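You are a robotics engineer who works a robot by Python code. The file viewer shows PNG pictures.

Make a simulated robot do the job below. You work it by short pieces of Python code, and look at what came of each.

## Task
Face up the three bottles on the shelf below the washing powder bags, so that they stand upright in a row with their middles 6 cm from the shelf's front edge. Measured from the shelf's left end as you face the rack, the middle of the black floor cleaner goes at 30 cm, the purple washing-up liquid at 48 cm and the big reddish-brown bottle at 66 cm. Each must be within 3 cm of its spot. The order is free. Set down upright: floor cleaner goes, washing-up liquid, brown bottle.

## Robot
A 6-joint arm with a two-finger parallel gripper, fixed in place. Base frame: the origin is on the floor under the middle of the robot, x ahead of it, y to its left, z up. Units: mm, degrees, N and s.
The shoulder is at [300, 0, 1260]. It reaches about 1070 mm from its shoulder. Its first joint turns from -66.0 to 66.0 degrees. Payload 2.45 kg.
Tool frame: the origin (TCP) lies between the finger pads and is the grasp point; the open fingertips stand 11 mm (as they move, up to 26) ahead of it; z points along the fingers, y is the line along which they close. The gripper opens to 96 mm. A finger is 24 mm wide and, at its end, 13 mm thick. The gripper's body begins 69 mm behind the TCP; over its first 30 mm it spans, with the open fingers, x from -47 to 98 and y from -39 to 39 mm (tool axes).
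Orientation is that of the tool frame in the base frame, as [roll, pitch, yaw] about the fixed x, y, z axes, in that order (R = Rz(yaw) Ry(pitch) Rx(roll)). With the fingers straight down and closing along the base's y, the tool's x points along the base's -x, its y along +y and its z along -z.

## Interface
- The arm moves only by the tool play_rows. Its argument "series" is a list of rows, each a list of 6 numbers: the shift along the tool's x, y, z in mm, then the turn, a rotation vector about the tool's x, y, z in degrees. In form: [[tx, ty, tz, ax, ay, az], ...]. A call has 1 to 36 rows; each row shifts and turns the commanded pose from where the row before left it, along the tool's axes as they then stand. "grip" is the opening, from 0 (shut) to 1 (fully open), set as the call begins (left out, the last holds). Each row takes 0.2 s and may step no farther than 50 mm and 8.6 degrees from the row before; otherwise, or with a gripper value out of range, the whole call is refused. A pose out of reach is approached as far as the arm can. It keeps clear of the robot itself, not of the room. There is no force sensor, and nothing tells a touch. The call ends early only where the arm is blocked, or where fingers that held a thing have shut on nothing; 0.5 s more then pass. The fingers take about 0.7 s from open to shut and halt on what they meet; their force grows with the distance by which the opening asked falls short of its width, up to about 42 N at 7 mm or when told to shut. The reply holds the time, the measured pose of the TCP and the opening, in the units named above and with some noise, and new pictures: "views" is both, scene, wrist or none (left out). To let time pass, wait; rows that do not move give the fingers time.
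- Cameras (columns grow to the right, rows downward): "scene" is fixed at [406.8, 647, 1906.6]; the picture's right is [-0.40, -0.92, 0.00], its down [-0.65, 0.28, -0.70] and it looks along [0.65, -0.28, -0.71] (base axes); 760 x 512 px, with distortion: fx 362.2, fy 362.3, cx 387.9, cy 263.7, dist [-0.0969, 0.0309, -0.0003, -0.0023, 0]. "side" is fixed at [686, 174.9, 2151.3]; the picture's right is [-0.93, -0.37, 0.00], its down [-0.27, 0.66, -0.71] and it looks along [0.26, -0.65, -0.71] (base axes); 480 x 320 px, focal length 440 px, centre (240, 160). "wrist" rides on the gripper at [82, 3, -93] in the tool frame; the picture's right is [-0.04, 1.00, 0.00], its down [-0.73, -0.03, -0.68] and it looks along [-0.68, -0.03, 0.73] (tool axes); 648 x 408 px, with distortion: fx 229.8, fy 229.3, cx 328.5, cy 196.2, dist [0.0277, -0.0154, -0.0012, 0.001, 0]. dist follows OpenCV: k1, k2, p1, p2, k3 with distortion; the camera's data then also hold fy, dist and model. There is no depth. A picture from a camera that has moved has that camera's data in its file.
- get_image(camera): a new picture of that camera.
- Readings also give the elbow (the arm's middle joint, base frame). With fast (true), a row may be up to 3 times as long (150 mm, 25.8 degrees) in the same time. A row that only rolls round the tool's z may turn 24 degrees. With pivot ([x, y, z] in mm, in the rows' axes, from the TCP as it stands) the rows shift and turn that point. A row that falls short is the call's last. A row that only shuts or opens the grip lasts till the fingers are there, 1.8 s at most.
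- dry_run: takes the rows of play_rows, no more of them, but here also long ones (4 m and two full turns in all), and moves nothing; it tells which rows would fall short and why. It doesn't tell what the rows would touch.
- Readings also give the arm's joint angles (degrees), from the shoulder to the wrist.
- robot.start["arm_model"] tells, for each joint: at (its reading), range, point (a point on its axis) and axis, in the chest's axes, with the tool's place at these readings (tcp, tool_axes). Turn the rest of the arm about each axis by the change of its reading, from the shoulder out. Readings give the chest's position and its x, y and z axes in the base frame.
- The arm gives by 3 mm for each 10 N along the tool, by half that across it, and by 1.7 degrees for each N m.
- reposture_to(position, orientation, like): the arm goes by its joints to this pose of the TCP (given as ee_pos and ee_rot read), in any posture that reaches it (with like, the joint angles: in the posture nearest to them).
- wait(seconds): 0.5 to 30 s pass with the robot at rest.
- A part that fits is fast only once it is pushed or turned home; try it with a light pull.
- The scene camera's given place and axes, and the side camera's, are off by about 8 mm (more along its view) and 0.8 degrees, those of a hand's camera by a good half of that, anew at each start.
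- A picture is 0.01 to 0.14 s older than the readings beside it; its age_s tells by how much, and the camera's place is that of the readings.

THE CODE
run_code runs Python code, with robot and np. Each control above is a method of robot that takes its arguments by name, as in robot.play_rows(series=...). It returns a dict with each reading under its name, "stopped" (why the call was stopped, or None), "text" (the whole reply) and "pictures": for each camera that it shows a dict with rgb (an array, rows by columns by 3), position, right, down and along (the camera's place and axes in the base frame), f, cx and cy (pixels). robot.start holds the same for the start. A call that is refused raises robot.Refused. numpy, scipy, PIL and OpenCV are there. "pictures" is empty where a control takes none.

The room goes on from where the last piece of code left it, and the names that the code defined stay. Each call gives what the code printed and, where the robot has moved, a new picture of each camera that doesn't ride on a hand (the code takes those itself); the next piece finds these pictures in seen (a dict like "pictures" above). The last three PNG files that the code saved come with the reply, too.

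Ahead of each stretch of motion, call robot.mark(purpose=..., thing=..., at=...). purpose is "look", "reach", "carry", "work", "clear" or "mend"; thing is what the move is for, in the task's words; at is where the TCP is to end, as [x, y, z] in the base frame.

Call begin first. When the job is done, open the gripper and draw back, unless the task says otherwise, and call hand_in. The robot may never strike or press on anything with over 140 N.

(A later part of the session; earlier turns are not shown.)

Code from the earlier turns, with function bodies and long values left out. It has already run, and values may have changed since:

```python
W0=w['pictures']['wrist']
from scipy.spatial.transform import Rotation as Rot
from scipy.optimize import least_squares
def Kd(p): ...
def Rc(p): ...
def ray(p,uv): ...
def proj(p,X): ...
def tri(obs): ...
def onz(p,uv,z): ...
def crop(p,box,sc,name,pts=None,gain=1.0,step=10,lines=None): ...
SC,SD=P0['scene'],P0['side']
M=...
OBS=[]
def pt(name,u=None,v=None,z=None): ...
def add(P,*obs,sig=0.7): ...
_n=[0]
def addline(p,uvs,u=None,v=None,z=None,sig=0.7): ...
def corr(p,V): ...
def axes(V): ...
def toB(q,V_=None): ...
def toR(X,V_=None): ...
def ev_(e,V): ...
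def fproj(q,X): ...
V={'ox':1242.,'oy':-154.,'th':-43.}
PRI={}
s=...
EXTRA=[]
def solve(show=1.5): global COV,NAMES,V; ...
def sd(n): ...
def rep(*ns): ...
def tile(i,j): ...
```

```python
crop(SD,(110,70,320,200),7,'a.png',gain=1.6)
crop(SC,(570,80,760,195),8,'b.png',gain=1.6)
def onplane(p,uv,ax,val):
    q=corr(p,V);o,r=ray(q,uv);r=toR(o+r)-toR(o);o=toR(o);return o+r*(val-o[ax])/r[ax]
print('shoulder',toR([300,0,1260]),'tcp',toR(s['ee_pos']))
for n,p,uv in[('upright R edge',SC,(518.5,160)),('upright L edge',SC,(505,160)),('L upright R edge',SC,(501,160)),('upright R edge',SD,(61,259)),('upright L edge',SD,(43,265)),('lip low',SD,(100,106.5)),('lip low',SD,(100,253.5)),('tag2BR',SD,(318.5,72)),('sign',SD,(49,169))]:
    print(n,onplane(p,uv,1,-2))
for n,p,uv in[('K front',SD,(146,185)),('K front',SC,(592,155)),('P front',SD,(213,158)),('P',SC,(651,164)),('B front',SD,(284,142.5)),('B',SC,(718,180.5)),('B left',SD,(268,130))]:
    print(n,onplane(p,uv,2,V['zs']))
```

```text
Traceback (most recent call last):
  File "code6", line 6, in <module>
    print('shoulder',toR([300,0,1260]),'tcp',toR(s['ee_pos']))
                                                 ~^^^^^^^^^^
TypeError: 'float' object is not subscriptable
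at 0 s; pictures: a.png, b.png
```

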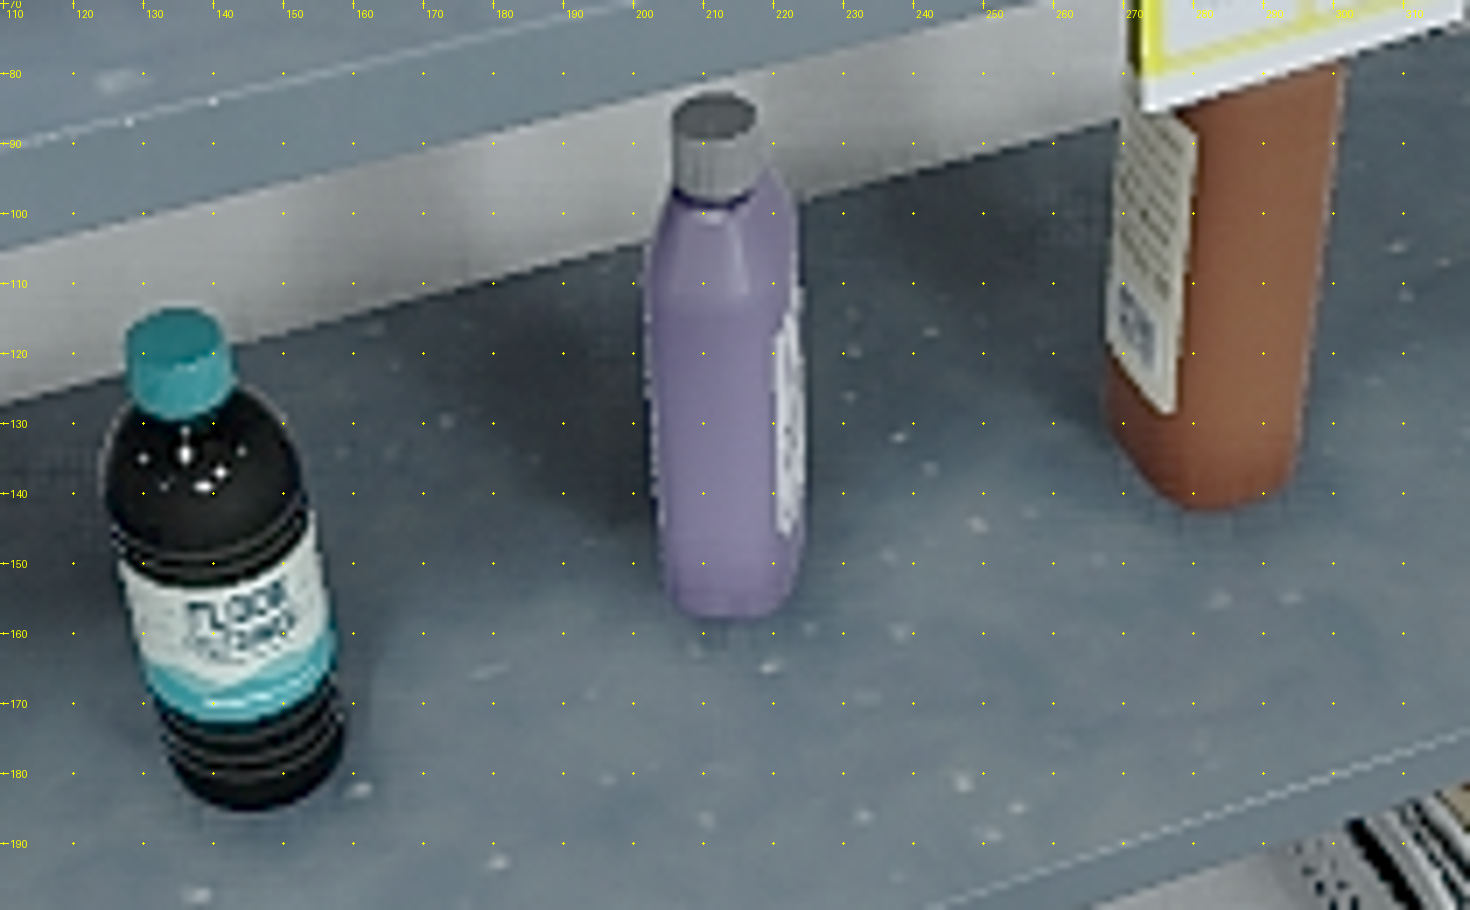

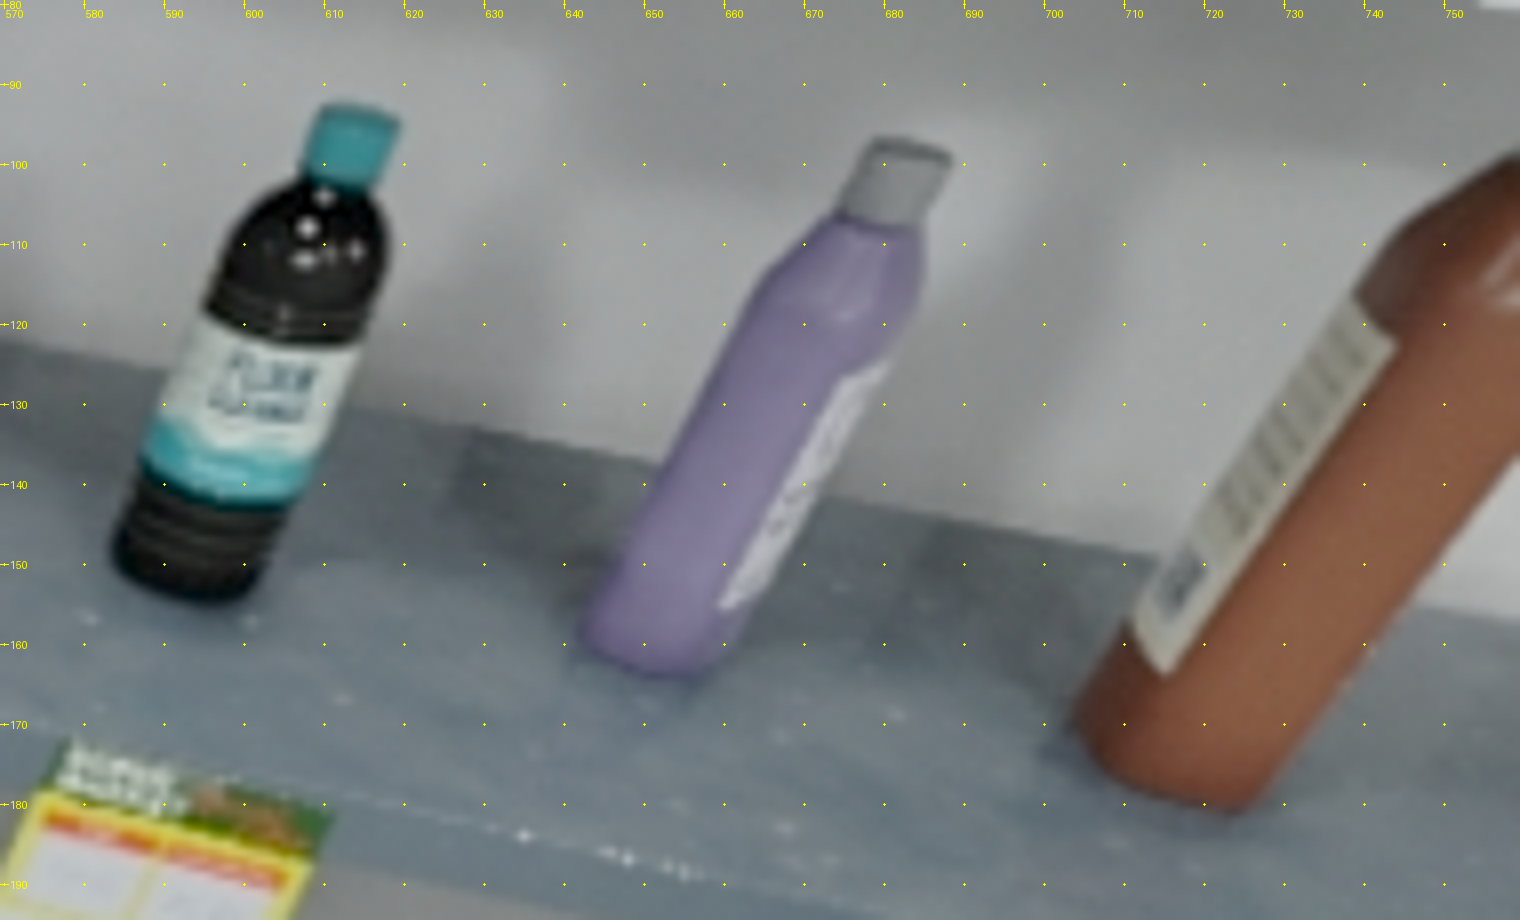

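```python
S0=robot.start
print('shoulder',toR([300,0,1260]),'tcp',toR(S0['ee_pos']),'side',toR(SD['position']),'scene',toR(SC['position']))
for n,p,uv in[('upright R edge',SC,(518.5,160)),('upright L edge',SC,(505,160)),('L upright R edge',SC,(501,160)),('upright R edge',SD,(61,259)),('upright L edge',SD,(43,265)),('lip low',SD,(100,106.5)),('lip low',SD,(100,253.5)),('tag2BR',SD,(318.5,72)),('sign',SD,(49,169))]:
    print(n,onplane(p,uv,1,-2))
for n,p,uv in[('K front',SD,(146,185)),('K front',SC,(592,155)),('P front',SD,(213,158)),('P',SC,(651,164)),('B front',SD,(284,142.5)),('B',SC,(718,180.5)),('B left',SD,(268,130))]:
    print(n,onplane(p,uv,2,V['zs']))
print('B label bottom',[onplane(SD,uv,2,V['lblB_z']) for uv in[(277,128.7),(268,119)]])
AM=S0['arm_model'];CH=np.array(S0['chest position']);CA=np.array(S0['chest axes'])
def fk(q,pts=False):
    T=np.eye(4);out=[]
    for i in range(7):
        a=np.array(AM['axis'][i]);c=np.array(AM['point'][i])
        out.append(CH+(T[:3,:3]@c+T[:3,3])@CA)
        if not a.any(): continue
        R=Rot.from_rotvec(a/np.linalg.norm(a)*np.radians(q[i]-AM['at'][i])).as_matrix()
        G=np.eye(4);G[:3,:3]=R;G[:3,3]=c-R@c;T=T@G
    p=CH+(T[:3,:3]@AM['tcp']+T[:3,3])@CA;R=CA.T@T[:3,:3]@np.array(AM['tool_axes']).T
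    return (p,R,np.array(out)) if pts else (p,R)
def ik(p,R,q0):
    idx=[0,1,3,4,5,6]
    def f(x):
        q=np.zeros(7);q[idx]=x;a,b=fk(q);return np.r_[a-p,300*Rot.from_matrix(b@R.T).as_rotvec()]
    r=least_squares(f,np.array(q0)[idx]);q=np.zeros(7);q[idx]=r.x;return q,np.linalg.norm(r.fun)
def ori(head,pitch): # head: degrees to the right of the shelf normal; pitch: degrees down
    return Rot.from_euler('z',V['th']-head,degrees=True).as_matrix()@Rot.from_euler('y',90+pitch,degrees=True).as_matrix()
print(fk(AM['at'])[0])
q0=S0['joint angles']
for n,x,h,pt_ in[('A',(290,-170,1410),10,35),('A2',(290,-150,1400),5,32),('Ppre',(415,105,1435),24,12),('P',(456,196,1424),28,12),('P',(454,190,1424),24,12),('Pput',(460,60,1424),24,12),('K',(257,171,1417),-10,16),('B',(660,185,1450),10,10)]:
    print(n,*ik(toB(x),ori(h,pt_),[30,70,0,60,0,-50,0]))
```

```text
shoulder [ 567.69 -783.44 1260.  ] tcp [  51.32 -276.61  883.2 ] side [ 171.27 -633.65 2151.3 ] scene [   34.17 -1164.72  1906.6 ]
upright R edge [  20.64   -2.   1306.31]
upright L edge [ -22.54   -2.   1296.39]
L upright R edge [ -35.54   -2.   1293.42]
upright R edge [  19.65   -2.   1311.63]
upright L edge [ -18.34   -2.   1311.31]
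lip low [ 186.26   -2.   1685.22]
lip low [  99.01   -2.   1285.35]
tag2BR [ 621.42   -2.   1641.79]
sign [  71.56   -2.   1577.64]
K front [ 247.44  140.31 1308.66]
K front [ 257.59  140.15 1308.66]
P front [ 440.07  165.23 1308.66]
P [ 454.36  165.01 1308.66]
B front [ 646.61  145.34 1308.66]
B [ 659.57  144.76 1308.66]
B left [ 628.16  210.93 1308.66]
B label bottom [array([ 628.24,  159.54, 1355.07]), array([ 623.42,  206.59, 1355.07])]
[1022.02    5.56  886.69]
A [   9.39   70.77    0.    100.68  -41.86 -118.81    6.94] 4.177236205994701e-13
A2 [  11.43   68.36    0.    102.21  -35.45 -114.46    6.42] 3.5727596007575704e-13
Ppre [ 25.63  77.8    0.    61.85 -44.73 -72.39  27.76] 3.280545869639844e-13
P [ 29.71  95.69   0.    18.5  -54.27 -55.59  49.21] 5.341414945255017e-13
P [ 30.28  88.73   0.    33.88 -46.15 -57.9   38.39] 4.2052417312972005e-12
Pput [ 27.97  70.89   0.    77.87 -40.93 -78.15  20.31] 1.2753173881313676e-09
K [ 24.68  87.75   0.    37.42 -12.52 -52.08  10.62] 5.891805486343235e-12
B [ 49.01  81.85   0.    53.17  -7.09 -55.28   5.08] 2.8579684946311844e-09
at 0 s; pictures: none, as the robot has not moved
```

```python
from scipy.interpolate import PchipInterpolator
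CMD=[np.array(S0['ee_pos'],float),Rot.from_euler('xyz',S0['ee_rot'],degrees=True).as_matrix()]
LAST=S0
def plan(wps,step=38,ang=6.5,ease=True):
    # wps: list of (base position, R); smooth path from the commanded pose
    Ps=np.array([CMD[0]]+[w[0] for w in wps]);Rv=np.array([np.zeros(3)]+[Rot.from_matrix(CMD[1].T@w[1]).as_rotvec(degrees=True) for w in wps])
    d=np.maximum(np.linalg.norm(np.diff(Ps,axis=0),axis=1)/step,np.linalg.norm(np.diff(Rv,axis=0),axis=1)/ang)
    t=np.r_[0,np.cumsum(d)];F=PchipInterpolator(t,np.c_[Ps,Rv])
    n=max(2,int(np.ceil(t[-1]+(1.6 if ease else 0))));w=np.ones(n)
    if ease:
        w[0]=.45;w[-1]=.35
        if n>3:w[1]=.85;w[-2]=.75
    ss=np.cumsum(w)/w.sum()*t[-1]
    poses=[(x[:3],CMD[1]@Rot.from_rotvec(x[3:],degrees=True).as_matrix()) for x in F(ss)]
    rows=[];p,R=CMD
    for p2,R2 in poses:
        rows.append([float(a) for a in np.r_[R.T@(p2-p),Rot.from_matrix(R.T@R2).as_rotvec(degrees=True)]]);p,R=p2,R2
    return rows,poses
def hp(R):
    z=R[:,2];return np.array([V['th']-np.degrees(np.arctan2(z[1],z[0])),-np.degrees(np.arcsin(z[2])),np.degrees(np.arcsin(R[2,1]))])
def check(pl):
    q=LAST['joint angles']
    for p,R in pl[1]:
        q,e=ik(p,R,q);print(toR(p).round(),hp(R).round(),q.round(),round(e,1))
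    print(robot.dry_run(series=pl[0])['text'])
def Rm(r): return Rot.from_euler('xyz',r['ee_rot'],degrees=True).as_matrix()
def go(pl,grip=None,views=None):
    global CMD,LAST
    kw={}
    if grip is not None:kw['grip']=grip
    if views:kw['views']=views
    r=robot.play_rows(series=pl[0],**kw);LAST=r;CMD=list(pl[1][-1])
    print('stopped',r['stopped'],'t',r['time_s'],'open',r['opening'],'q',r['joint angles'])
    print(' cmd',toR(CMD[0]),hp(CMD[1]),' meas',toR(r['ee_pos']),hp(Rm(r)))
    return r
def W_(x,h,p): return (toB(x),ori(h,p))
pl=plan([W_((165,-235,1170),-15,52),W_((310,-125,1415),10,28)],step=42)
check(pl)
```

```text
[  57. -276.  901.] [-37.  87.  -0.] [  -0.   45.    0.   73.   -0. -115.    2.] 0.0
[  68. -275.  934.] [-35.  83.  -1.] [  -0.   43.    0.   81.   -1. -117.    5.] 0.0
[  82. -272.  972.] [-32.  77.  -1.] [   0.   43.    0.   88.   -3. -118.    7.] 0.0
[  96. -267. 1010.] [-28.  72.  -1.] [   1.   43.    0.   94.   -6. -119.    9.] 0.0
[ 111. -262. 1047.] [-25.  67.  -1.] [   1.   43.    0.   99.   -8. -120.   10.] 0.0
[ 127. -255. 1083.] [-22.  62.  -1.] [   2.   44.    0.  103.  -11. -120.   11.] 0.0
[ 142. -248. 1119.] [-19.  58.  -0.] [   2.   46.    0.  105.  -14. -120.   12.] 0.0
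[ 158. -239. 1154.] [-16.  54.  -0.] [   3.   48.    0.  107.  -17. -120.   12.] 0.0
[ 173. -230. 1188.] [-13.  50.   0.] [   4.   50.    0.  108.  -20. -120.   12.] 0.0
[ 190. -219. 1222.] [-10.  47.   0.] [   5.   52.    0.  109.  -23. -120.   11.] 0.0
[ 208. -207. 1255.] [-7. 43.  1.] [   6.   55.    0.  109.  -26. -119.   11.] 0.0
[ 227. -193. 1288.] [-4. 40.  1.] [   7.   58.    0.  108.  -29. -118.   10.] 0.0
[ 246. -178. 1320.] [-1. 37.  1.] [   8.   60.    0.  107.  -32. -116.    9.] 0.0
[ 266. -162. 1351.] [ 3. 34.  1.] [   9.   63.    0.  105.  -34. -114.    9.] 0.0
[ 287. -145. 1382.] [ 6. 31.  0.] [  11.   66.    0.  103.  -37. -112.    8.] 0.0
[ 303. -132. 1405.] [ 9. 29.  0.] [  12.   68.    0.  101.  -38. -110.    8.] 0.0
[ 310. -125. 1415.] [10. 28.  0.] [  13.   69.    0.   99.  -39. -109.    8.] 0.0
would fall short: row 1, 2, 3, 4 (row 1: joint 5 at its end (1 is at the shoulder); short by 8.0 mm and 1.0 degrees; another posture of the arm reaches the last pose)
at 0 s; pictures: scene, side
```

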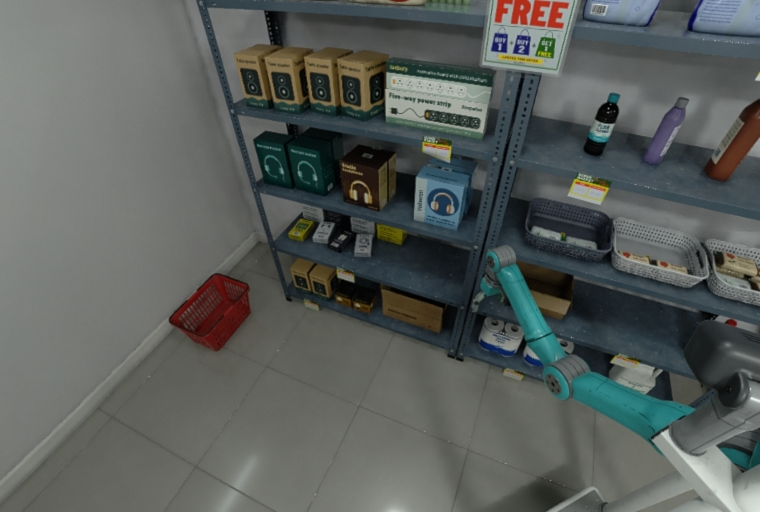

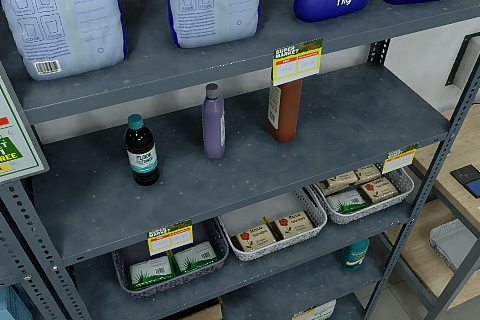

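```python
pl=plan([W_((62,-258,945),-36,76),W_((160,-215,1185),-16,44),W_((310,-125,1415),10,28)],step=42,ang=7.2)
check(pl)
```

```text
[  52. -273.  893.] [-42.  87.  -0.] [  -0.   45.    0.   72.   -0. -114.    2.] 0.0
[  55. -267.  914.] [-39.  82.  -0.] [  -0.   44.    0.   77.   -1. -113.    5.] 0.0
[  61. -259.  940.] [-36.  77.  -0.] [   0.   43.    0.   82.   -2. -112.    7.] 0.0
[  69. -252.  971.] [-34.  72.   0.] [   1.   42.    0.   88.   -4. -112.    9.] 0.0
[  81. -246. 1005.] [-31.  66.   0.] [   1.   42.    0.   93.   -6. -111.   10.] 0.0
[  95. -240. 1042.] [-28.  60.   0.] [   1.   42.    0.   98.   -8. -111.   11.] 0.0
[ 111. -235. 1081.] [-25.  55.  -0.] [   2.   43.    0.  102.  -11. -111.   11.] 0.0
[ 129. -229. 1120.] [-22.  51.  -0.] [   2.   44.    0.  106.  -14. -112.   11.] 0.0
[ 146. -222. 1157.] [-18.  47.  -0.] [   3.   46.    0.  108.  -17. -112.   11.] 0.0
[ 163. -213. 1192.] [-15.  43.   0.] [   4.   48.    0.  109.  -20. -112.   10.] 0.0
[ 181. -204. 1225.] [-12.  41.   0.] [   5.   51.    0.  109.  -23. -113.   10.] 0.0
[ 200. -193. 1258.] [-9. 38.  0.] [   6.   54.    0.  109.  -26. -113.   10.] 0.0
[ 220. -182. 1290.] [-5. 36.  0.] [   7.   56.    0.  108.  -28. -112.    9.] 0.0
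[ 240. -169. 1321.] [-2. 33.  0.] [   8.   59.    0.  107.  -31. -112.    9.] 0.0
[ 262. -156. 1352.] [ 2. 31.  0.] [   9.   62.    0.  105.  -34. -111.    8.] 0.0
[ 284. -142. 1383.] [ 6. 29.  0.] [  11.   65.    0.  103.  -36. -110.    8.] 0.0
[ 302. -130. 1405.] [ 9. 28.  0.] [  12.   68.    0.  101.  -38. -110.    8.] 0.0
[ 310. -125. 1415.] [10. 28.  0.] [  13.   69.    0.   99.  -39. -109.    8.] 0.0
every row is in reach
at 0 s; pictures: scene, side
```

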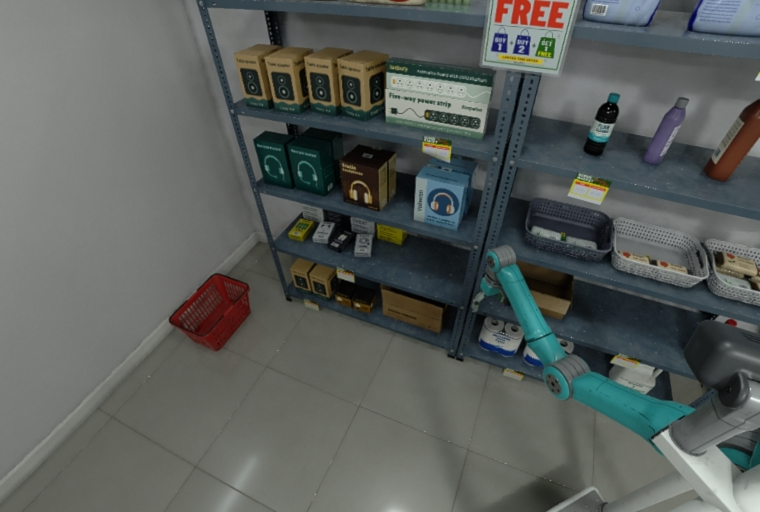

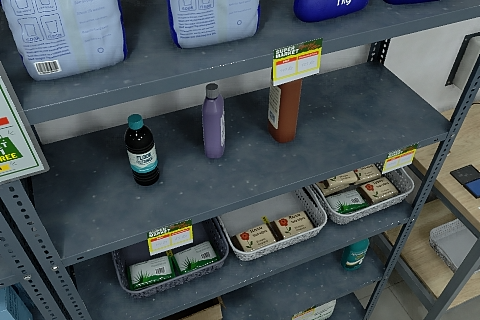

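```python
L_=lambda x:[round(float(a),1) for a in x]
robot.mark(purpose='reach',thing='purple washing-up liquid',at=L_(pl[1][-1][0]))
r1=go(pl)
W1=robot.get_image(camera='wrist')['pictures']['wrist'];W1['kind']='wrist';W1['id']='W1'
crop(W1,(0,0,648,408),2,'a.png',gain=1.3,step=40)
```

```text
stopped None t 4.7 open 96.0 q [13.1, 69.5, 0.0, 99.8, -38.7, -109.7, 7.6]
 cmd [ 310. -125. 1415.] [10. 28.  0.]  meas [ 310.89 -123.94 1417.5 ] [ 9.99 28.   -0.05]
at 5 s; pictures: scene, side, a.png
```

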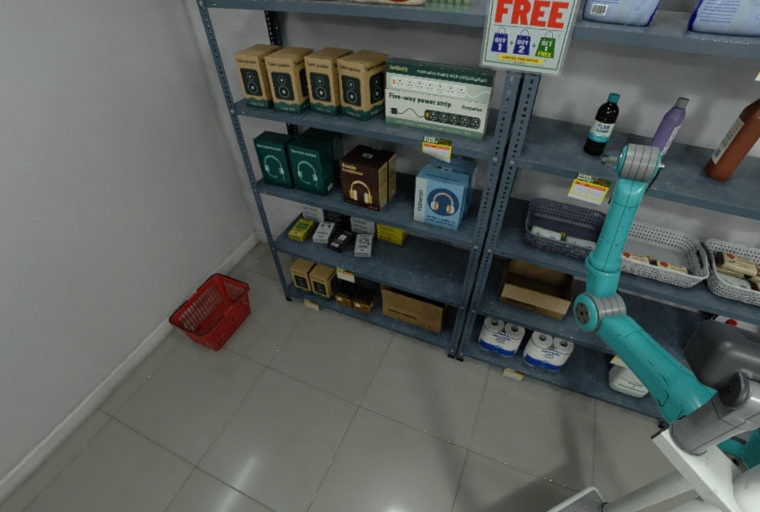

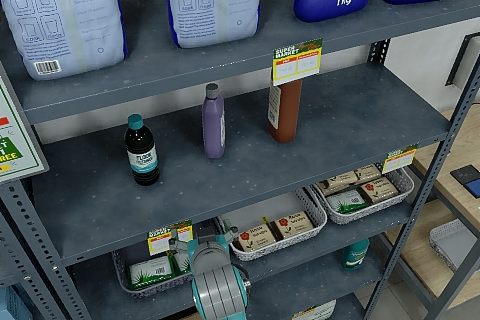

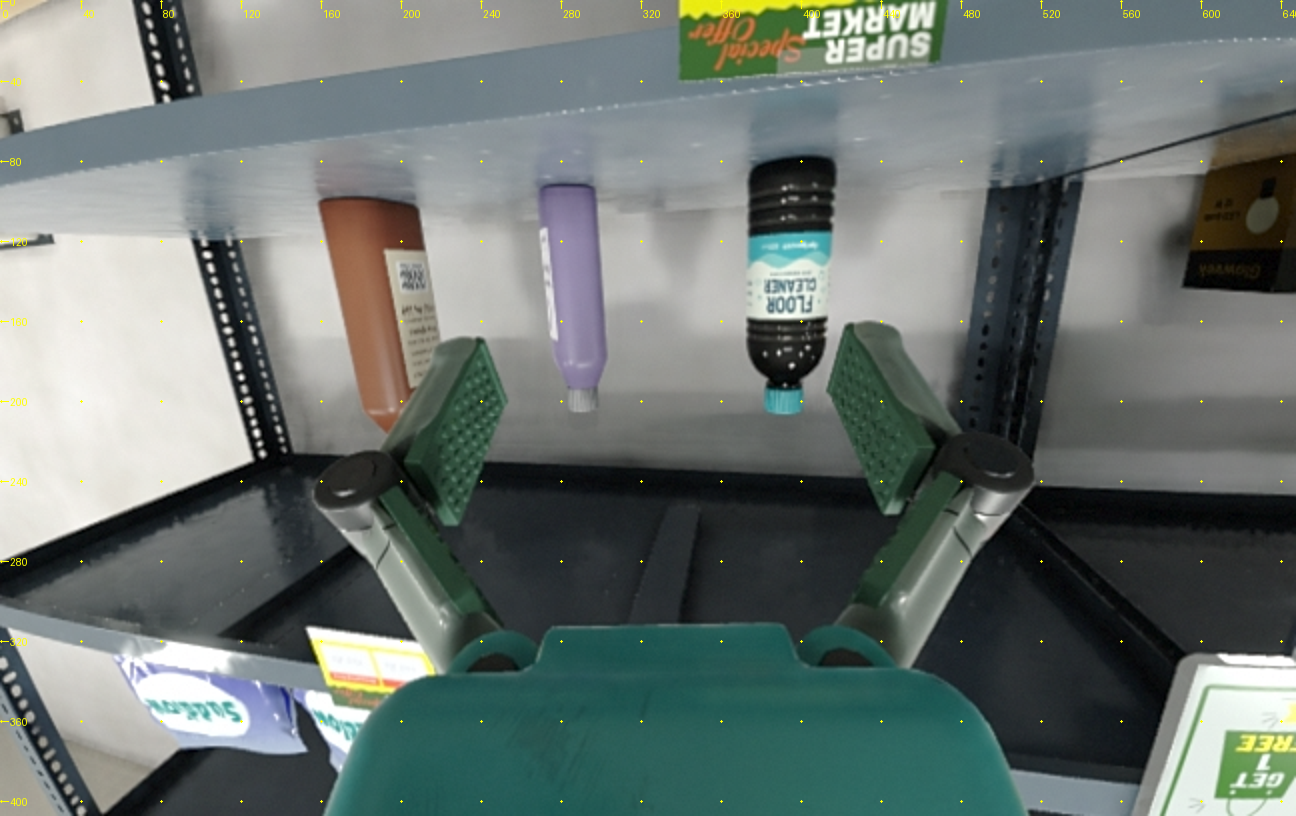

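```python
S1=dict(seen)
for k in S1:S1[k]['kind']=k
g=lambda k:toB([ev_(e,V) for e in pt(k)])
pp=proj(corr(W1,V),[g('capK'),g('capP'),g('lblB'),g('tag2BL'),g('signBR'),toB([V['tagTL_u'],V['vtagT'],V['ztagT']]),toB([V['tagTR_u'],V['vtagT'],V['ztagT']])]+[toB([u,0,V['zs']]) for u in range(100,800,100)])
print(pp,toR(W1['position']))
crop(W1,(140,10,480,230),4,'a.png',pts=pp,gain=1.2)
crop(W1,(140,80,320,220),8,'b.png',pts=pp,gain=1.2)
crop(S1['side'],(140,200,280,320),8,'c.png',gain=1.4)
```

```text
[[391.45 200.06]
 [292.53 201.3 ]
 [192.83 121.69]
 [212.59 319.81]
 [602.96 340.02]
 [470.21  23.42]
 [342.04  39.56]
 [624.51  16.49]
 [484.72  28.46]
 [363.11  43.16]
 [262.55  54.86]
 [177.35  64.3 ]
 [104.93  72.77]
 [ 45.11  81.11]] [ 287.25 -244.4  1388.  ]
at 5 s; pictures: a.png, b.png, c.png
```

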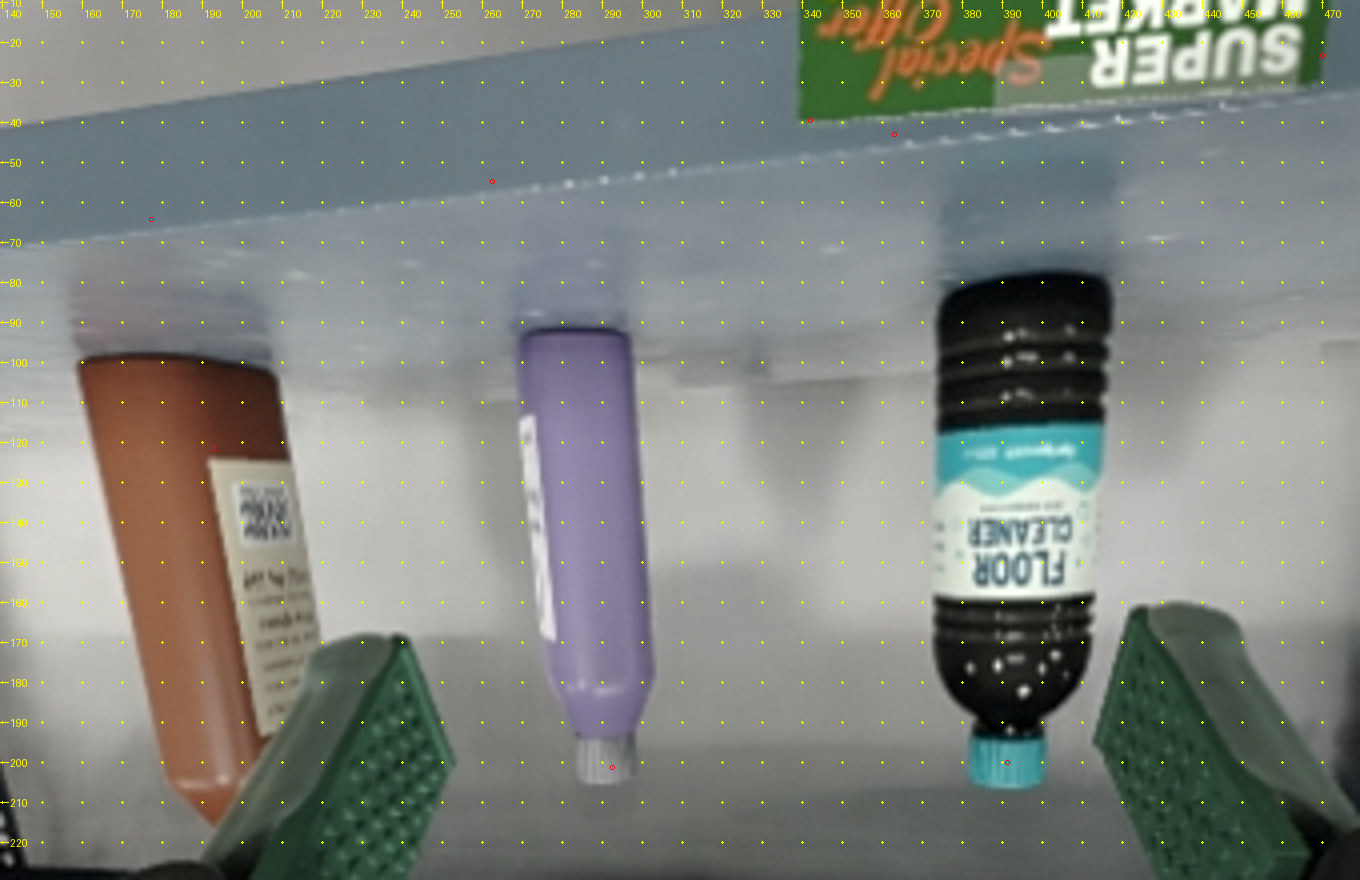

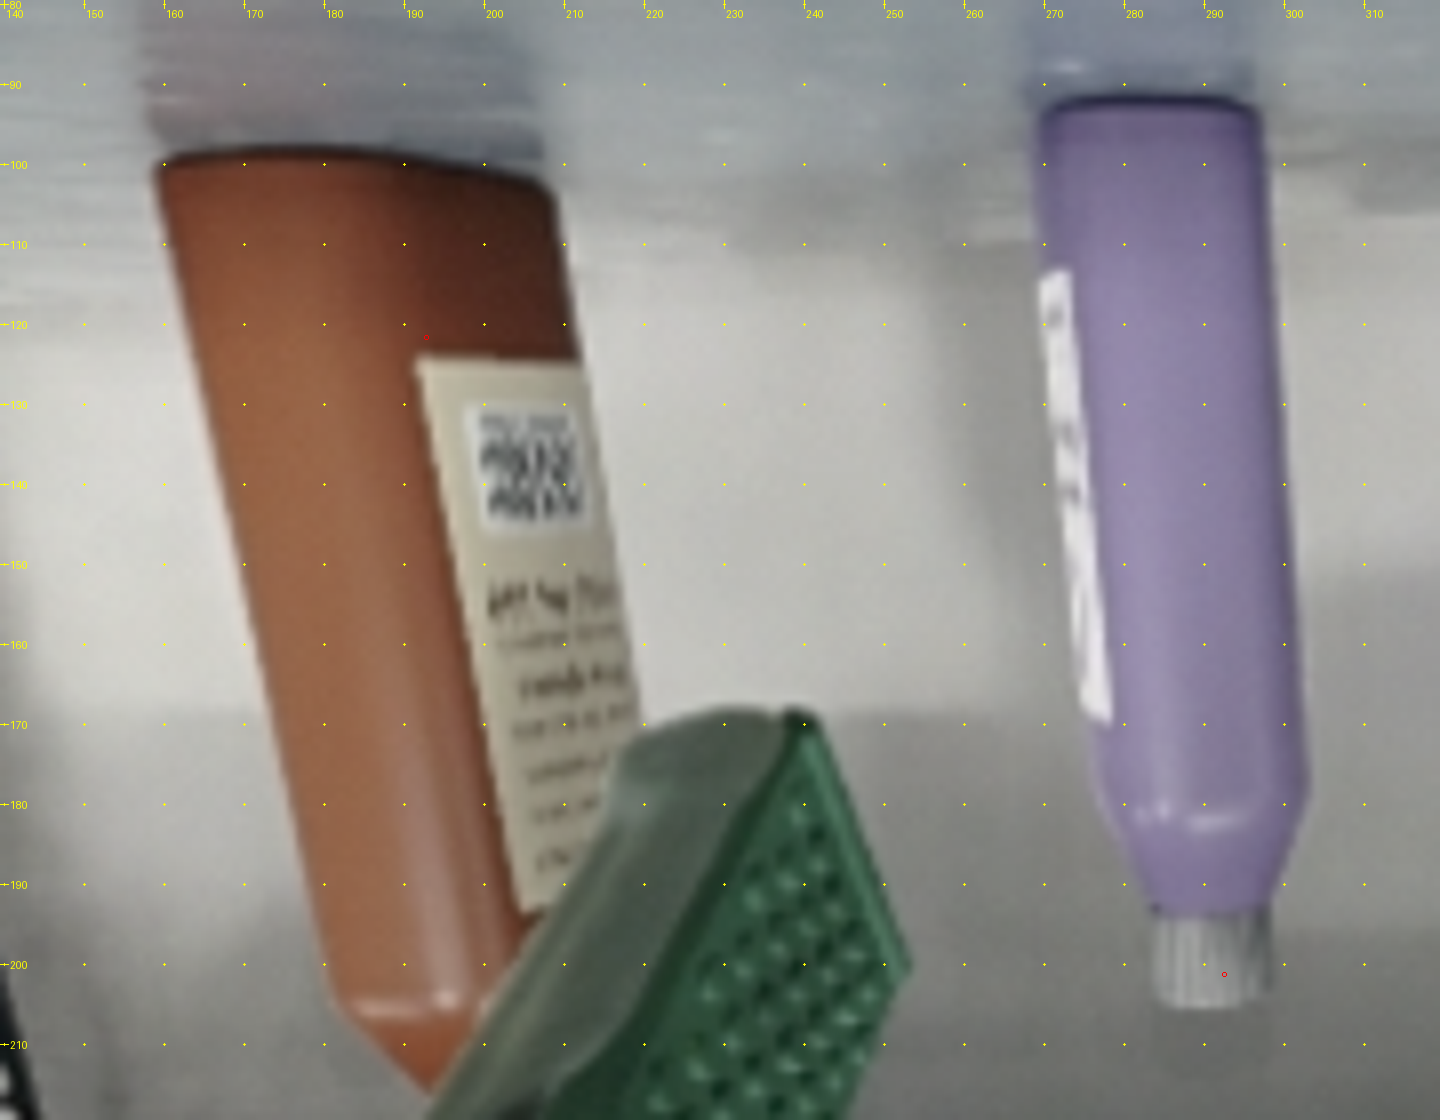

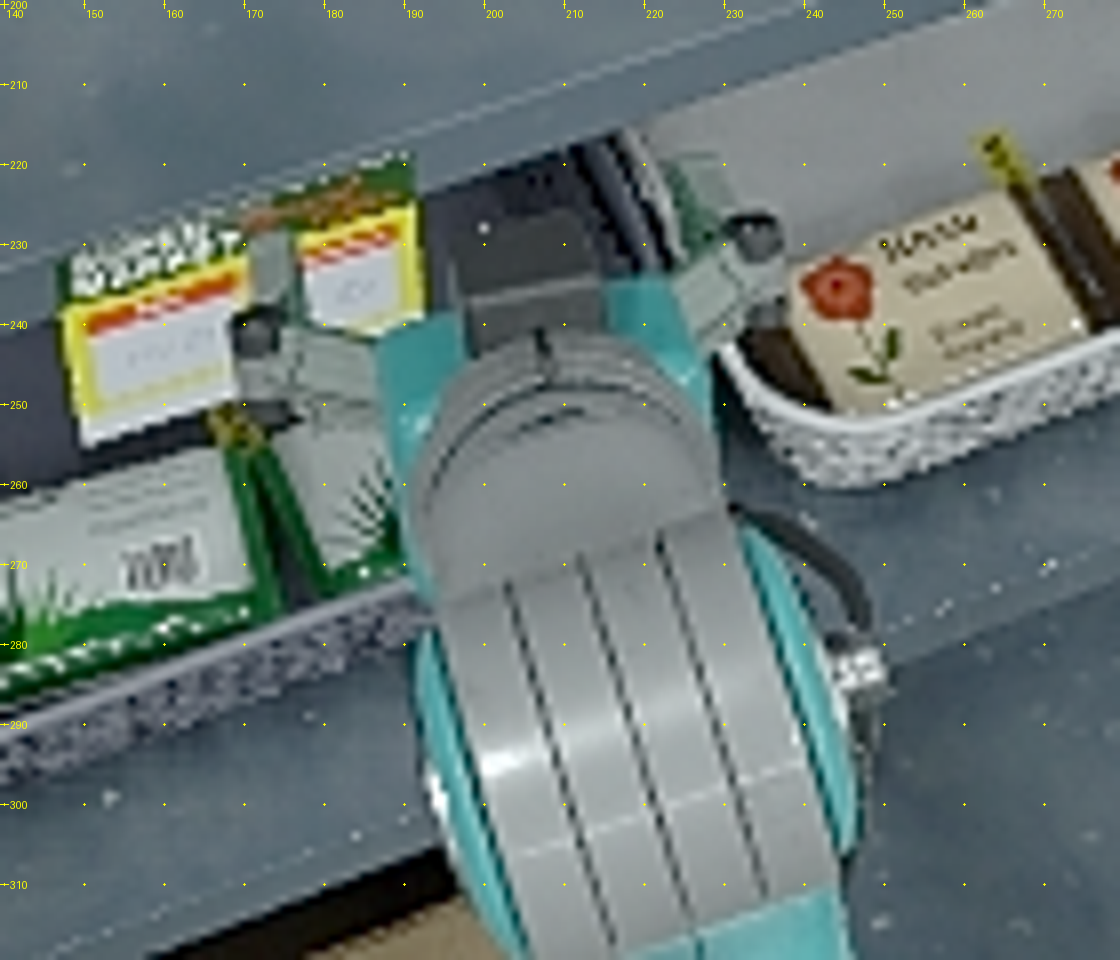

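```python
def reg(p):
    for i in range(6):V[p['id']+'e%d'%i]=0.;PRI[p['id']+'e%d'%i]=(0,.7 if i<3 else .1)
reg(W1)
add(pt('capK'),(W1,(391.3,203.8)));add(pt('capP'),(W1,(291,203.3)));add(pt('lblB'),(W1,(191.5,123.8)))
add(pt('tagTL',v='vtagT',z='ztagT'),(W1,(469.8,30.5)),sig=2);add(pt('tagTR',v='vtagT',z='ztagT'),(W1,(339,40)),sig=2)
add(pt('signBR'),(W1,(602,342.5)),sig=1.5)
add(pt('tag2BR'),(W1,(153,312.5)),(SD,(318.5,72)),sig=1)
add(pt('lblP'),(W1,(273.3,113.2)),(SC,(659.3,155.7)),(SD,(220.8,146.3)),sig=.8)
add(pt('lblB2'),(W1,(205,193.5)),(SC,(744,122.5)),(SD,(280.3,88.5)),sig=.8)
addline(W1,[(150,69.5),(220,62.2),(282,55.3),(307,52.5),(367,45.5),(419,39.3),(445,36)],v=0,z='zs')
addline(W1,[(240,109.8),(350,104.3)],v='vback',z='zs',sig=1)
V.update(pa=14.,pb=62.,pc=-28.)
TO=[(W0,S0,(1,-1),(177,239.5),2),(W0,S0,(1,1),(496,229),2),(SC,S0,(1,1),(475.8,302.5),.7),(S1['side'],r1,(-1,1),(171.5,241),.7),(S1['side'],r1,(-1,-1),(233.5,229),.7)]
def tools(W):
    out=[]
    for p,r,(a,b),uv,sg in TO:
        out.extend((fproj(corr(p,W),np.array(r['ee_pos'])+Rm(r)@[a*W['pa'],b*W['pb'],W['pc']])-uv)/sg)
    return out
EXTRA[:]=[tools]
solve();print(np.array(tools(V)))
rep(*[k+str(i) for k in('scene','side','wrist') for i in range(6)])
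rep('ox','oy','th','zs','zt','uL','uRR','vback','T','pa','pb','pc')
for k in['capK','capP','lblP','lblB','lblB2','signBR','tag2BL','tag2BR']:rep(*pt(k))
```

```text
cost 19.529352540237326 259 141
res W1 ('tagTL_u', 'vtagT', 'ztagT') [469.8  30.5] [-0.49 -3.14]
res W1 ('tagTR_u', 'vtagT', 'ztagT') [339.  40.] [1.11 3.22]
[-0.11 -0.16 -0.26  0.5   0.27  0.76 -0.49 -0.12 -0.11  0.06]
scene0 0.2±3.7; scene1 0.6±3.8; scene2 -1.3±3.2; scene3 -0.1±0.1; scene4 0.9±0.1; scene5 0.5±0.1; side0 1.2±2.9; side1 0.6±2.8; side2 -10.3±3.8; side3 0.2±0.2; side4 -0.5±0.2; side5 0.1±0.2; wrist0 -2.4±0.7; wrist1 2.2±1.6; wrist2 -0.8±1.6; wrist3 0.0±0.2; wrist4 0.1±0.2; wrist5 -0.2±0.1
ox 1253.0±2.5; oy -151.4±1.9; th -45.0±0.2; zs 1311.8±1.9; zt 1713.8±1.6; uL -57.7±1.3; uRR 1126.5±5.9; vback 399.3±3.3; T 603.5±1.9; pa 9.1±1.3; pb 61.7±1.0; pc -38.8±2.4
capK_u 256.6±1.7; capK_v 167.0±2.6; capK_z 1513.0±1.8
capP_u 457.3±2.5; capP_v 195.6±2.9; capP_z 1524.4±1.9
lblP_u 464.6±2.8; lblP_v 164.0±3.8; lblP_z 1347.6±2.3
lblB_u 628.9±3.5; lblB_v 158.7±3.3; lblB_z 1358.9±2.2
lblB2_u 627.7±3.4; lblB2_v 158.0±3.1; lblB2_z 1495.3±2.0
signBR_u 58.8±1.4; signBR_v -9.1±2.2; signBR_z 1604.1±1.8
tag2BL_u 515.1±3.4; tag2BL_v -7.6±4.1; tag2BL_z 1644.6±2.6
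tag2BR_u 621.7±3.4; tag2BR_v -1.8±2.4; tag2BR_z 1645.3±2.1
at 5 s; pictures: none, as the robot has not moved
```

```python
def sect(c,h,a,b,n,N=120):
    t=np.linspace(0,2*np.pi,N+1);x=a*np.sign(np.cos(t))*abs(np.cos(t))**(2/n);y=b*np.sign(np.sin(t))*abs(np.sin(t))**(2/n)
    h=np.radians(h);return np.array(c)+np.outer(x,[np.sin(h),np.cos(h)])+np.outer(y,[np.cos(h),-np.sin(h)])
def fitsect(x0,sil,surf,cen=None):
    L=[]
    for p,uv in sil:
        o,r=ray(corr(p,V),uv);r=(toR(o+r)-toR(o))[:2];r/=np.linalg.norm(r);L.append((toR(o)[:2],np.array([r[1],-r[0]])))
    def f(x):
        c=x[:2];h=np.radians(x[2]);a,b,n=x[3:];e1=np.array([np.sin(h),np.cos(h)]);e2=np.array([np.cos(h),-np.sin(h)]);m=n/(n-1);res=[]
        for o,nn in L: res.append(abs((o-c)@nn)-(abs(a*e1@nn)**m+abs(b*e2@nn)**m)**(1/m))
        for X,off in surf:
            d=X[:2]-c;k=(abs(d@e1/a)**n+abs(d@e2/b)**n)**(1/n);res.append((np.linalg.norm(d)*(1-1/k)+off)/1.5)
        if cen is not None:res.extend((c-cen)/1.)
        res.append((n-3.5)/.7);return res
    r=least_squares(f,x0);print(r.x,np.round(r.fun,1));return r.x
gR=lambda k:np.array([ev_(e,V) for e in pt(k)])
bs=lambda p,uvs:[(onplane(p,uv,2,V['zs']+2),1) for uv in uvs]
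xP=fitsect([457,196,28,36,24,3.5],[(W1,(272.6,150)),(W1,(300.8,150)),(SD,(202.3,130)),(SD,(224.5,130)),(SC,(651.3,140)),(SC,(671.3,140))],[(gR('lblP'),0)]+bs(SD,[(206,156.3),(212,157.8),(219,157),(222.5,153)]),gR('capP')[:2])
xB=fitsect([660,188,0,48,32,3.5],[(W1,(166.7,140)),(W1,(214.7,140)),(SD,(268.3,105)),(SD,(298,105)),(SC,(723,140)),(SC,(750,150))],[(gR('lblB'),0)]+bs(SD,[(270,134),(275,140),(282,142.7),(290,141.3),(294,138)])+bs(SC,[(708,176),(715,179.5),(724,181)]))
xK=fitsect([257,167,0,31,31,3.5],[(W1,(373,140)),(W1,(414,140)),(SD,(128.5,158)),(SD,(155.8,153)),(SC,(590.3,130)),(SC,(611.7,131))],bs(SD,[(146,185.3),(137,182.5),(155,181)]),gR('capK')[:2])
def ring(p,x,z): return proj(corr(p,V),[toB([*a,z]) for a in sect(x[:2],*x[2:])])
crop(SD,(110,70,320,200),7,'a.png',gain=1.6,lines=[ring(SD,x,V['zs']+z) for x in(xP,xB,[*gR('capK')[:2],0,32,32,2]) for z in(2,115)])
print([onplane(W1,uv,1,v)-[0,0,V['zs']] for uv,v in[((290,182),165),((190,205.5),150),((394,116),137),((393,159),137),((393,171),137)]])
```

```text
[457.24 195.49  32.69  36.99  25.27   3.12] [ 0.7 -1.1  1.8  0.9 -1.1 -1.5 -0.2  0.7 -0.  -0.5  0.4 -0.  -0.1 -0.5]
[662.34 192.9    9.78  52.2   35.86   2.43] [ 0.1 -0.7  2.2 -1.7 -1.6  1.1  0.2  0.7  0.6  1.   0.3  0.5 -1.6 -0.7  0.2 -1.5]
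[257.56 166.32 -18.82  27.5   31.67   2.85] [-0.4  0.8  1.1 -0.3 -2.4  1.1 -0.1  0.   0.3  0.9 -0.7 -0.9]
[array([444.66, 165.  , 160.77]), array([660.78, 150.  , 207.58]), array([259.28, 137.  ,  53.61]), array([258.44, 137.  , 118.08]), array([257.79, 137.  , 137.25])]
at 5 s; pictures: a.png
```

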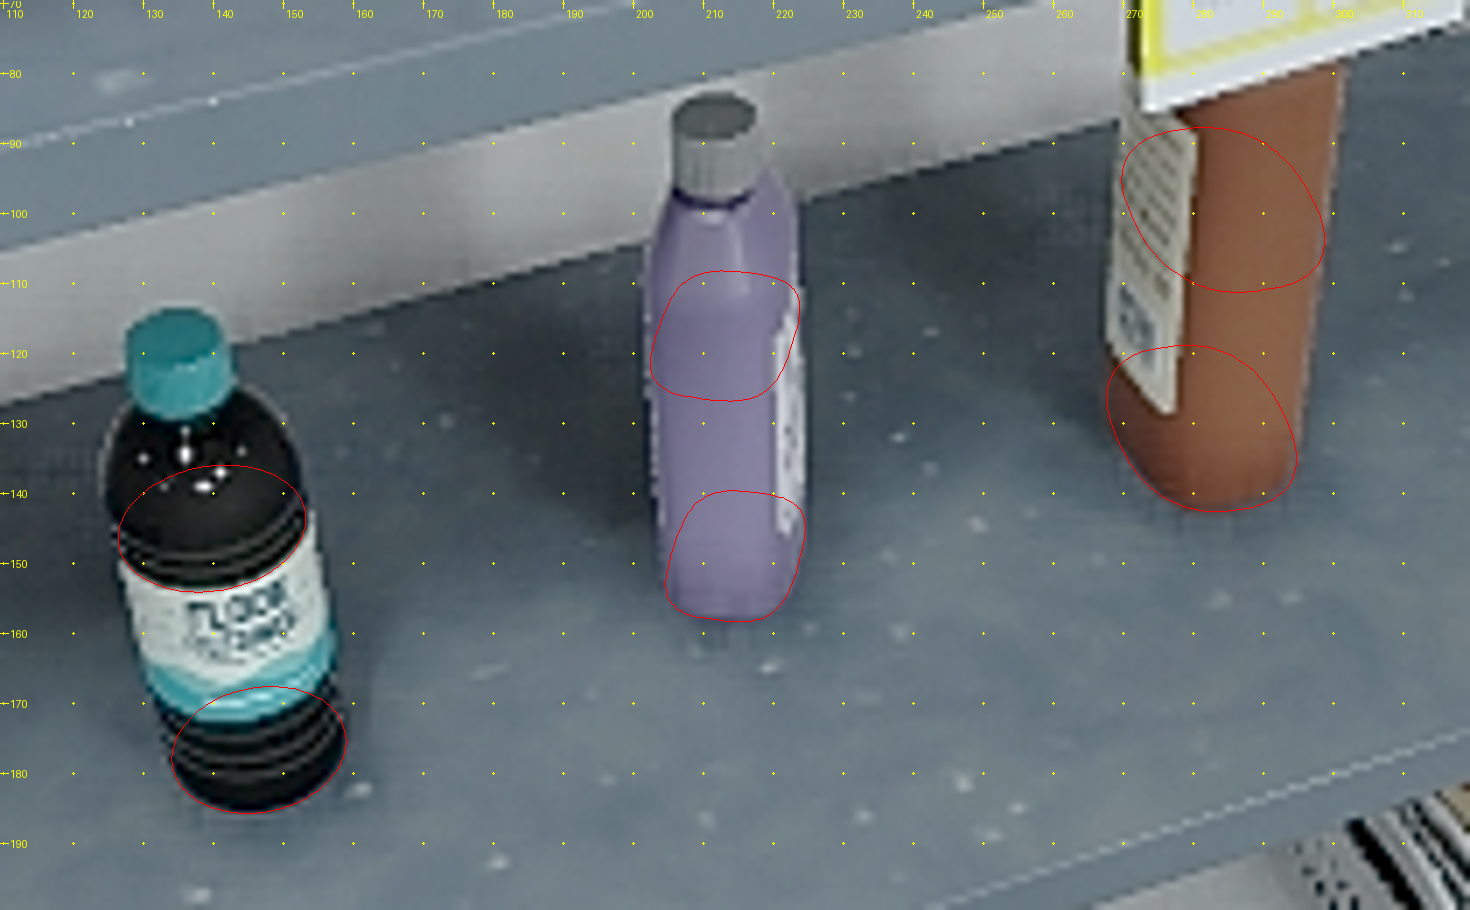

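```python
CMD[0]=np.array(LAST['ee_pos'],float)
dirv=lambda h:np.array([np.sin(np.radians(h)),np.cos(np.radians(h)),0])
ZS=V['zs']
hP=26;gP=np.array([457.3,195.5,ZS+120])-5*dirv(hP)
print(ik(toB(gP),ori(hP,12),[30,70,0,60,0,-50,0]))
pl=plan([W_(gP-230*dirv(hP)+[0,0,10],19,19),W_(gP-85*dirv(hP)+[0,0,8],hP,12)],step=35)
check(pl)
assert 'every row' in robot.dry_run(series=pl[0])['text']
robot.mark(purpose='reach',thing='purple washing-up liquid',at=L_(pl[1][-1][0]))
r2=go(pl)
def wrist(n):
    w=robot.get_image(camera='wrist')['pictures']['wrist'];w['kind']='wrist';w['id']=n;return w
W2=wrist('W2')
crop(W2,(0,0,648,408),2,'a.png',gain=1.2,step=40,lines=[ring(W2,x,ZS+z) for x in(xP,xB) for z in(120,160)],pts=proj(corr(W2,V),[g('capP'),g('capK'),r2['ee_pos']]))
```

```text
(array([ 30.05,  90.93,   0.  ,  30.16, -48.86, -58.3 ,  41.24]), np.float64(1.390258155323546e-09))
[ 314. -109. 1422.] [11. 27. -0.] [  14.   70.    0.   97.  -39. -107.    9.] 0.0
[ 324.  -85. 1429.] [13. 25. -0.] [  15.   71.    0.   94.  -40. -103.   11.] 0.0
[ 336.  -57. 1437.] [16. 22. -0.] [ 16.  72.   0.  90. -41. -98.  13.] 0.0
[ 348.  -29. 1441.] [18. 20.  0.] [ 18.  72.   0.  86. -42. -94.  15.] 0.0
[ 361.   -1. 1442.] [20. 18. -0.] [ 19.  73.   0.  81. -43. -90.  18.] 0.0
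[ 374.   27. 1442.] [22. 16.  0.] [ 21.  74.   0.  77. -44. -85.  20.] 0.0
[ 388.   56. 1441.] [23. 15.  0.] [ 23.  76.   0.  71. -45. -81.  23.] 0.0
[ 402.   84. 1441.] [25. 13.  0.] [ 24.  77.   0.  65. -46. -77.  26.] 0.0
[ 413.  105. 1440.] [26. 12.  0.] [ 25.  79.   0.  60. -46. -73.  29.] 0.0
[ 418.  115. 1440.] [26. 12. -0.] [ 26.  80.   0.  58. -47. -72.  30.] 0.0
every row is in reach
stopped None t 7.1 open 96.0 q [25.9, 79.4, 0.0, 59.1, -46.9, -72.4, 29.6]
 cmd [ 417.85  114.61 1439.75] [26. 12. -0.]  meas [ 418.76  113.01 1438.2 ] [26.24 11.9  -0.1 ]
at 7 s; pictures: scene, side, a.png
```

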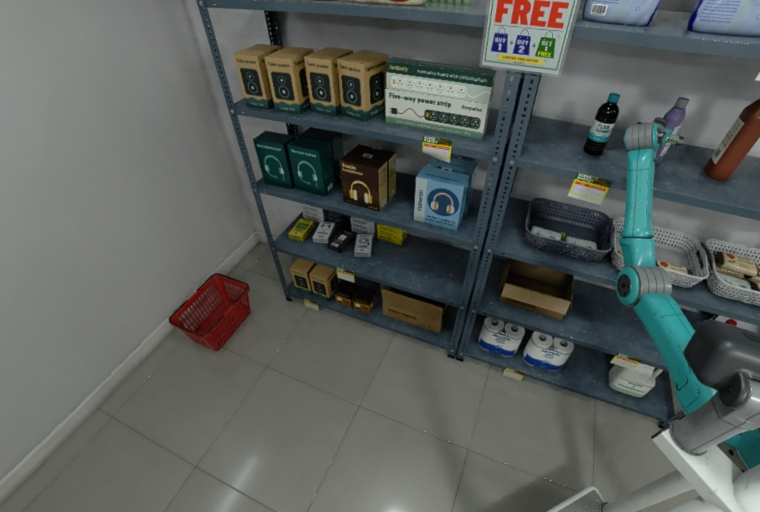

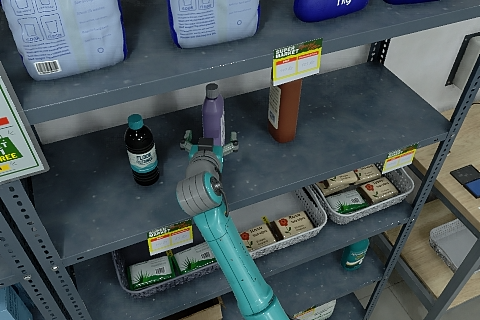

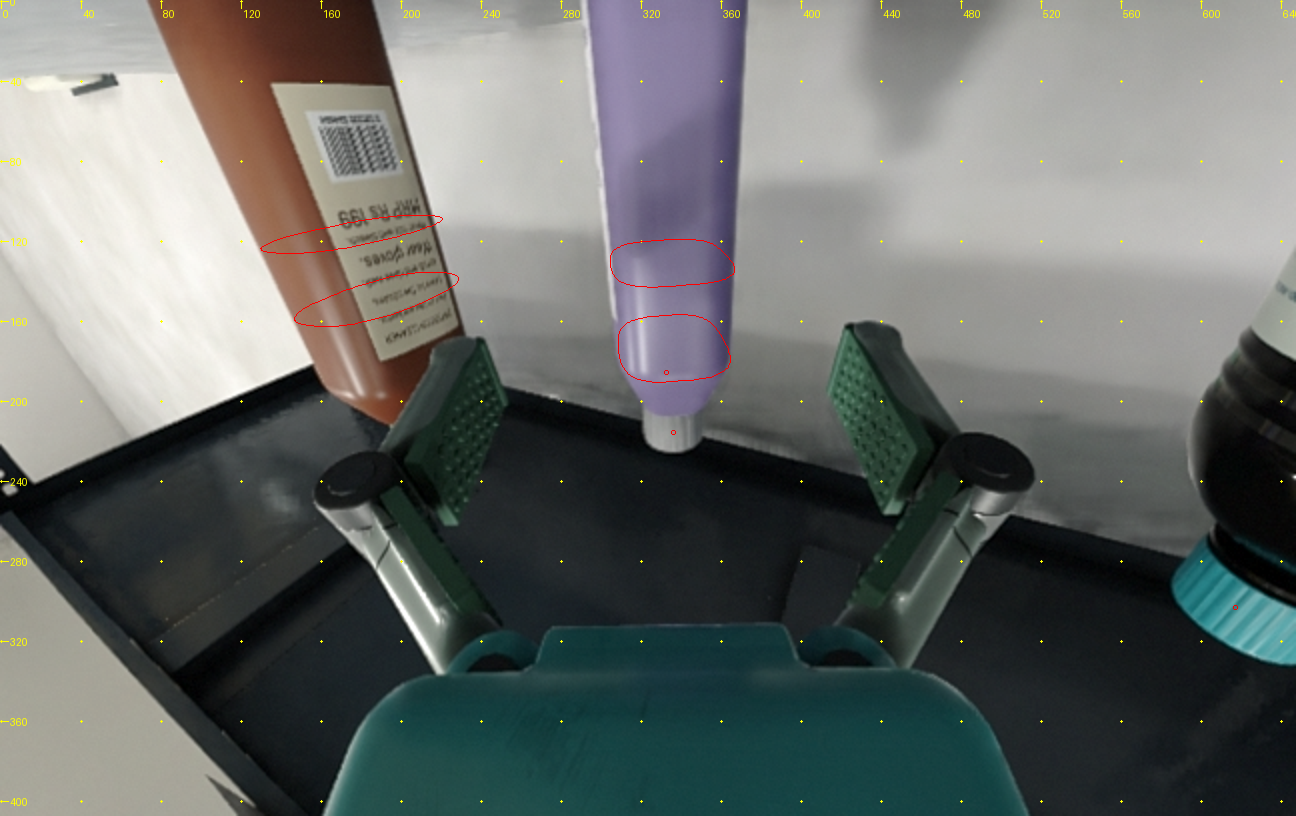

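```python
CMD[0]=np.array(LAST['ee_pos'],float)
pl=plan([W_(gP,hP,12)],step=24)
robot.mark(purpose='reach',thing='purple washing-up liquid',at=L_(pl[1][-1][0]))
r=go(pl)
def grip(x):
    return go(([[0.]*6],[tuple(CMD)]),grip=x)
assert r['stopped'] is None
r3=grip(0)
W3=wrist('W3');crop(W3,(0,0,648,408),2,'a.png',gain=1.2,step=40)
```

```text
stopped None t 8.9 open 96.0 q [30.1, 90.5, 0.0, 31.8, -48.6, -59.0, 40.4]
 cmd [ 455.11  191.01 1431.75] [26. 12. -0.]  meas [ 454.51  190.85 1432.3 ] [26.04 11.7  -0.08]
stopped None t 11.0 open 51.2 q [30.1, 90.9, 0.0, 31.0, -48.6, -59.0, 40.5]
 cmd [ 455.11  191.01 1431.75] [26. 12. -0.]  meas [ 454.44  191.34 1432.2 ] [26.05 12.1  -0.17]
at 11 s; pictures: scene, side, a.png
```

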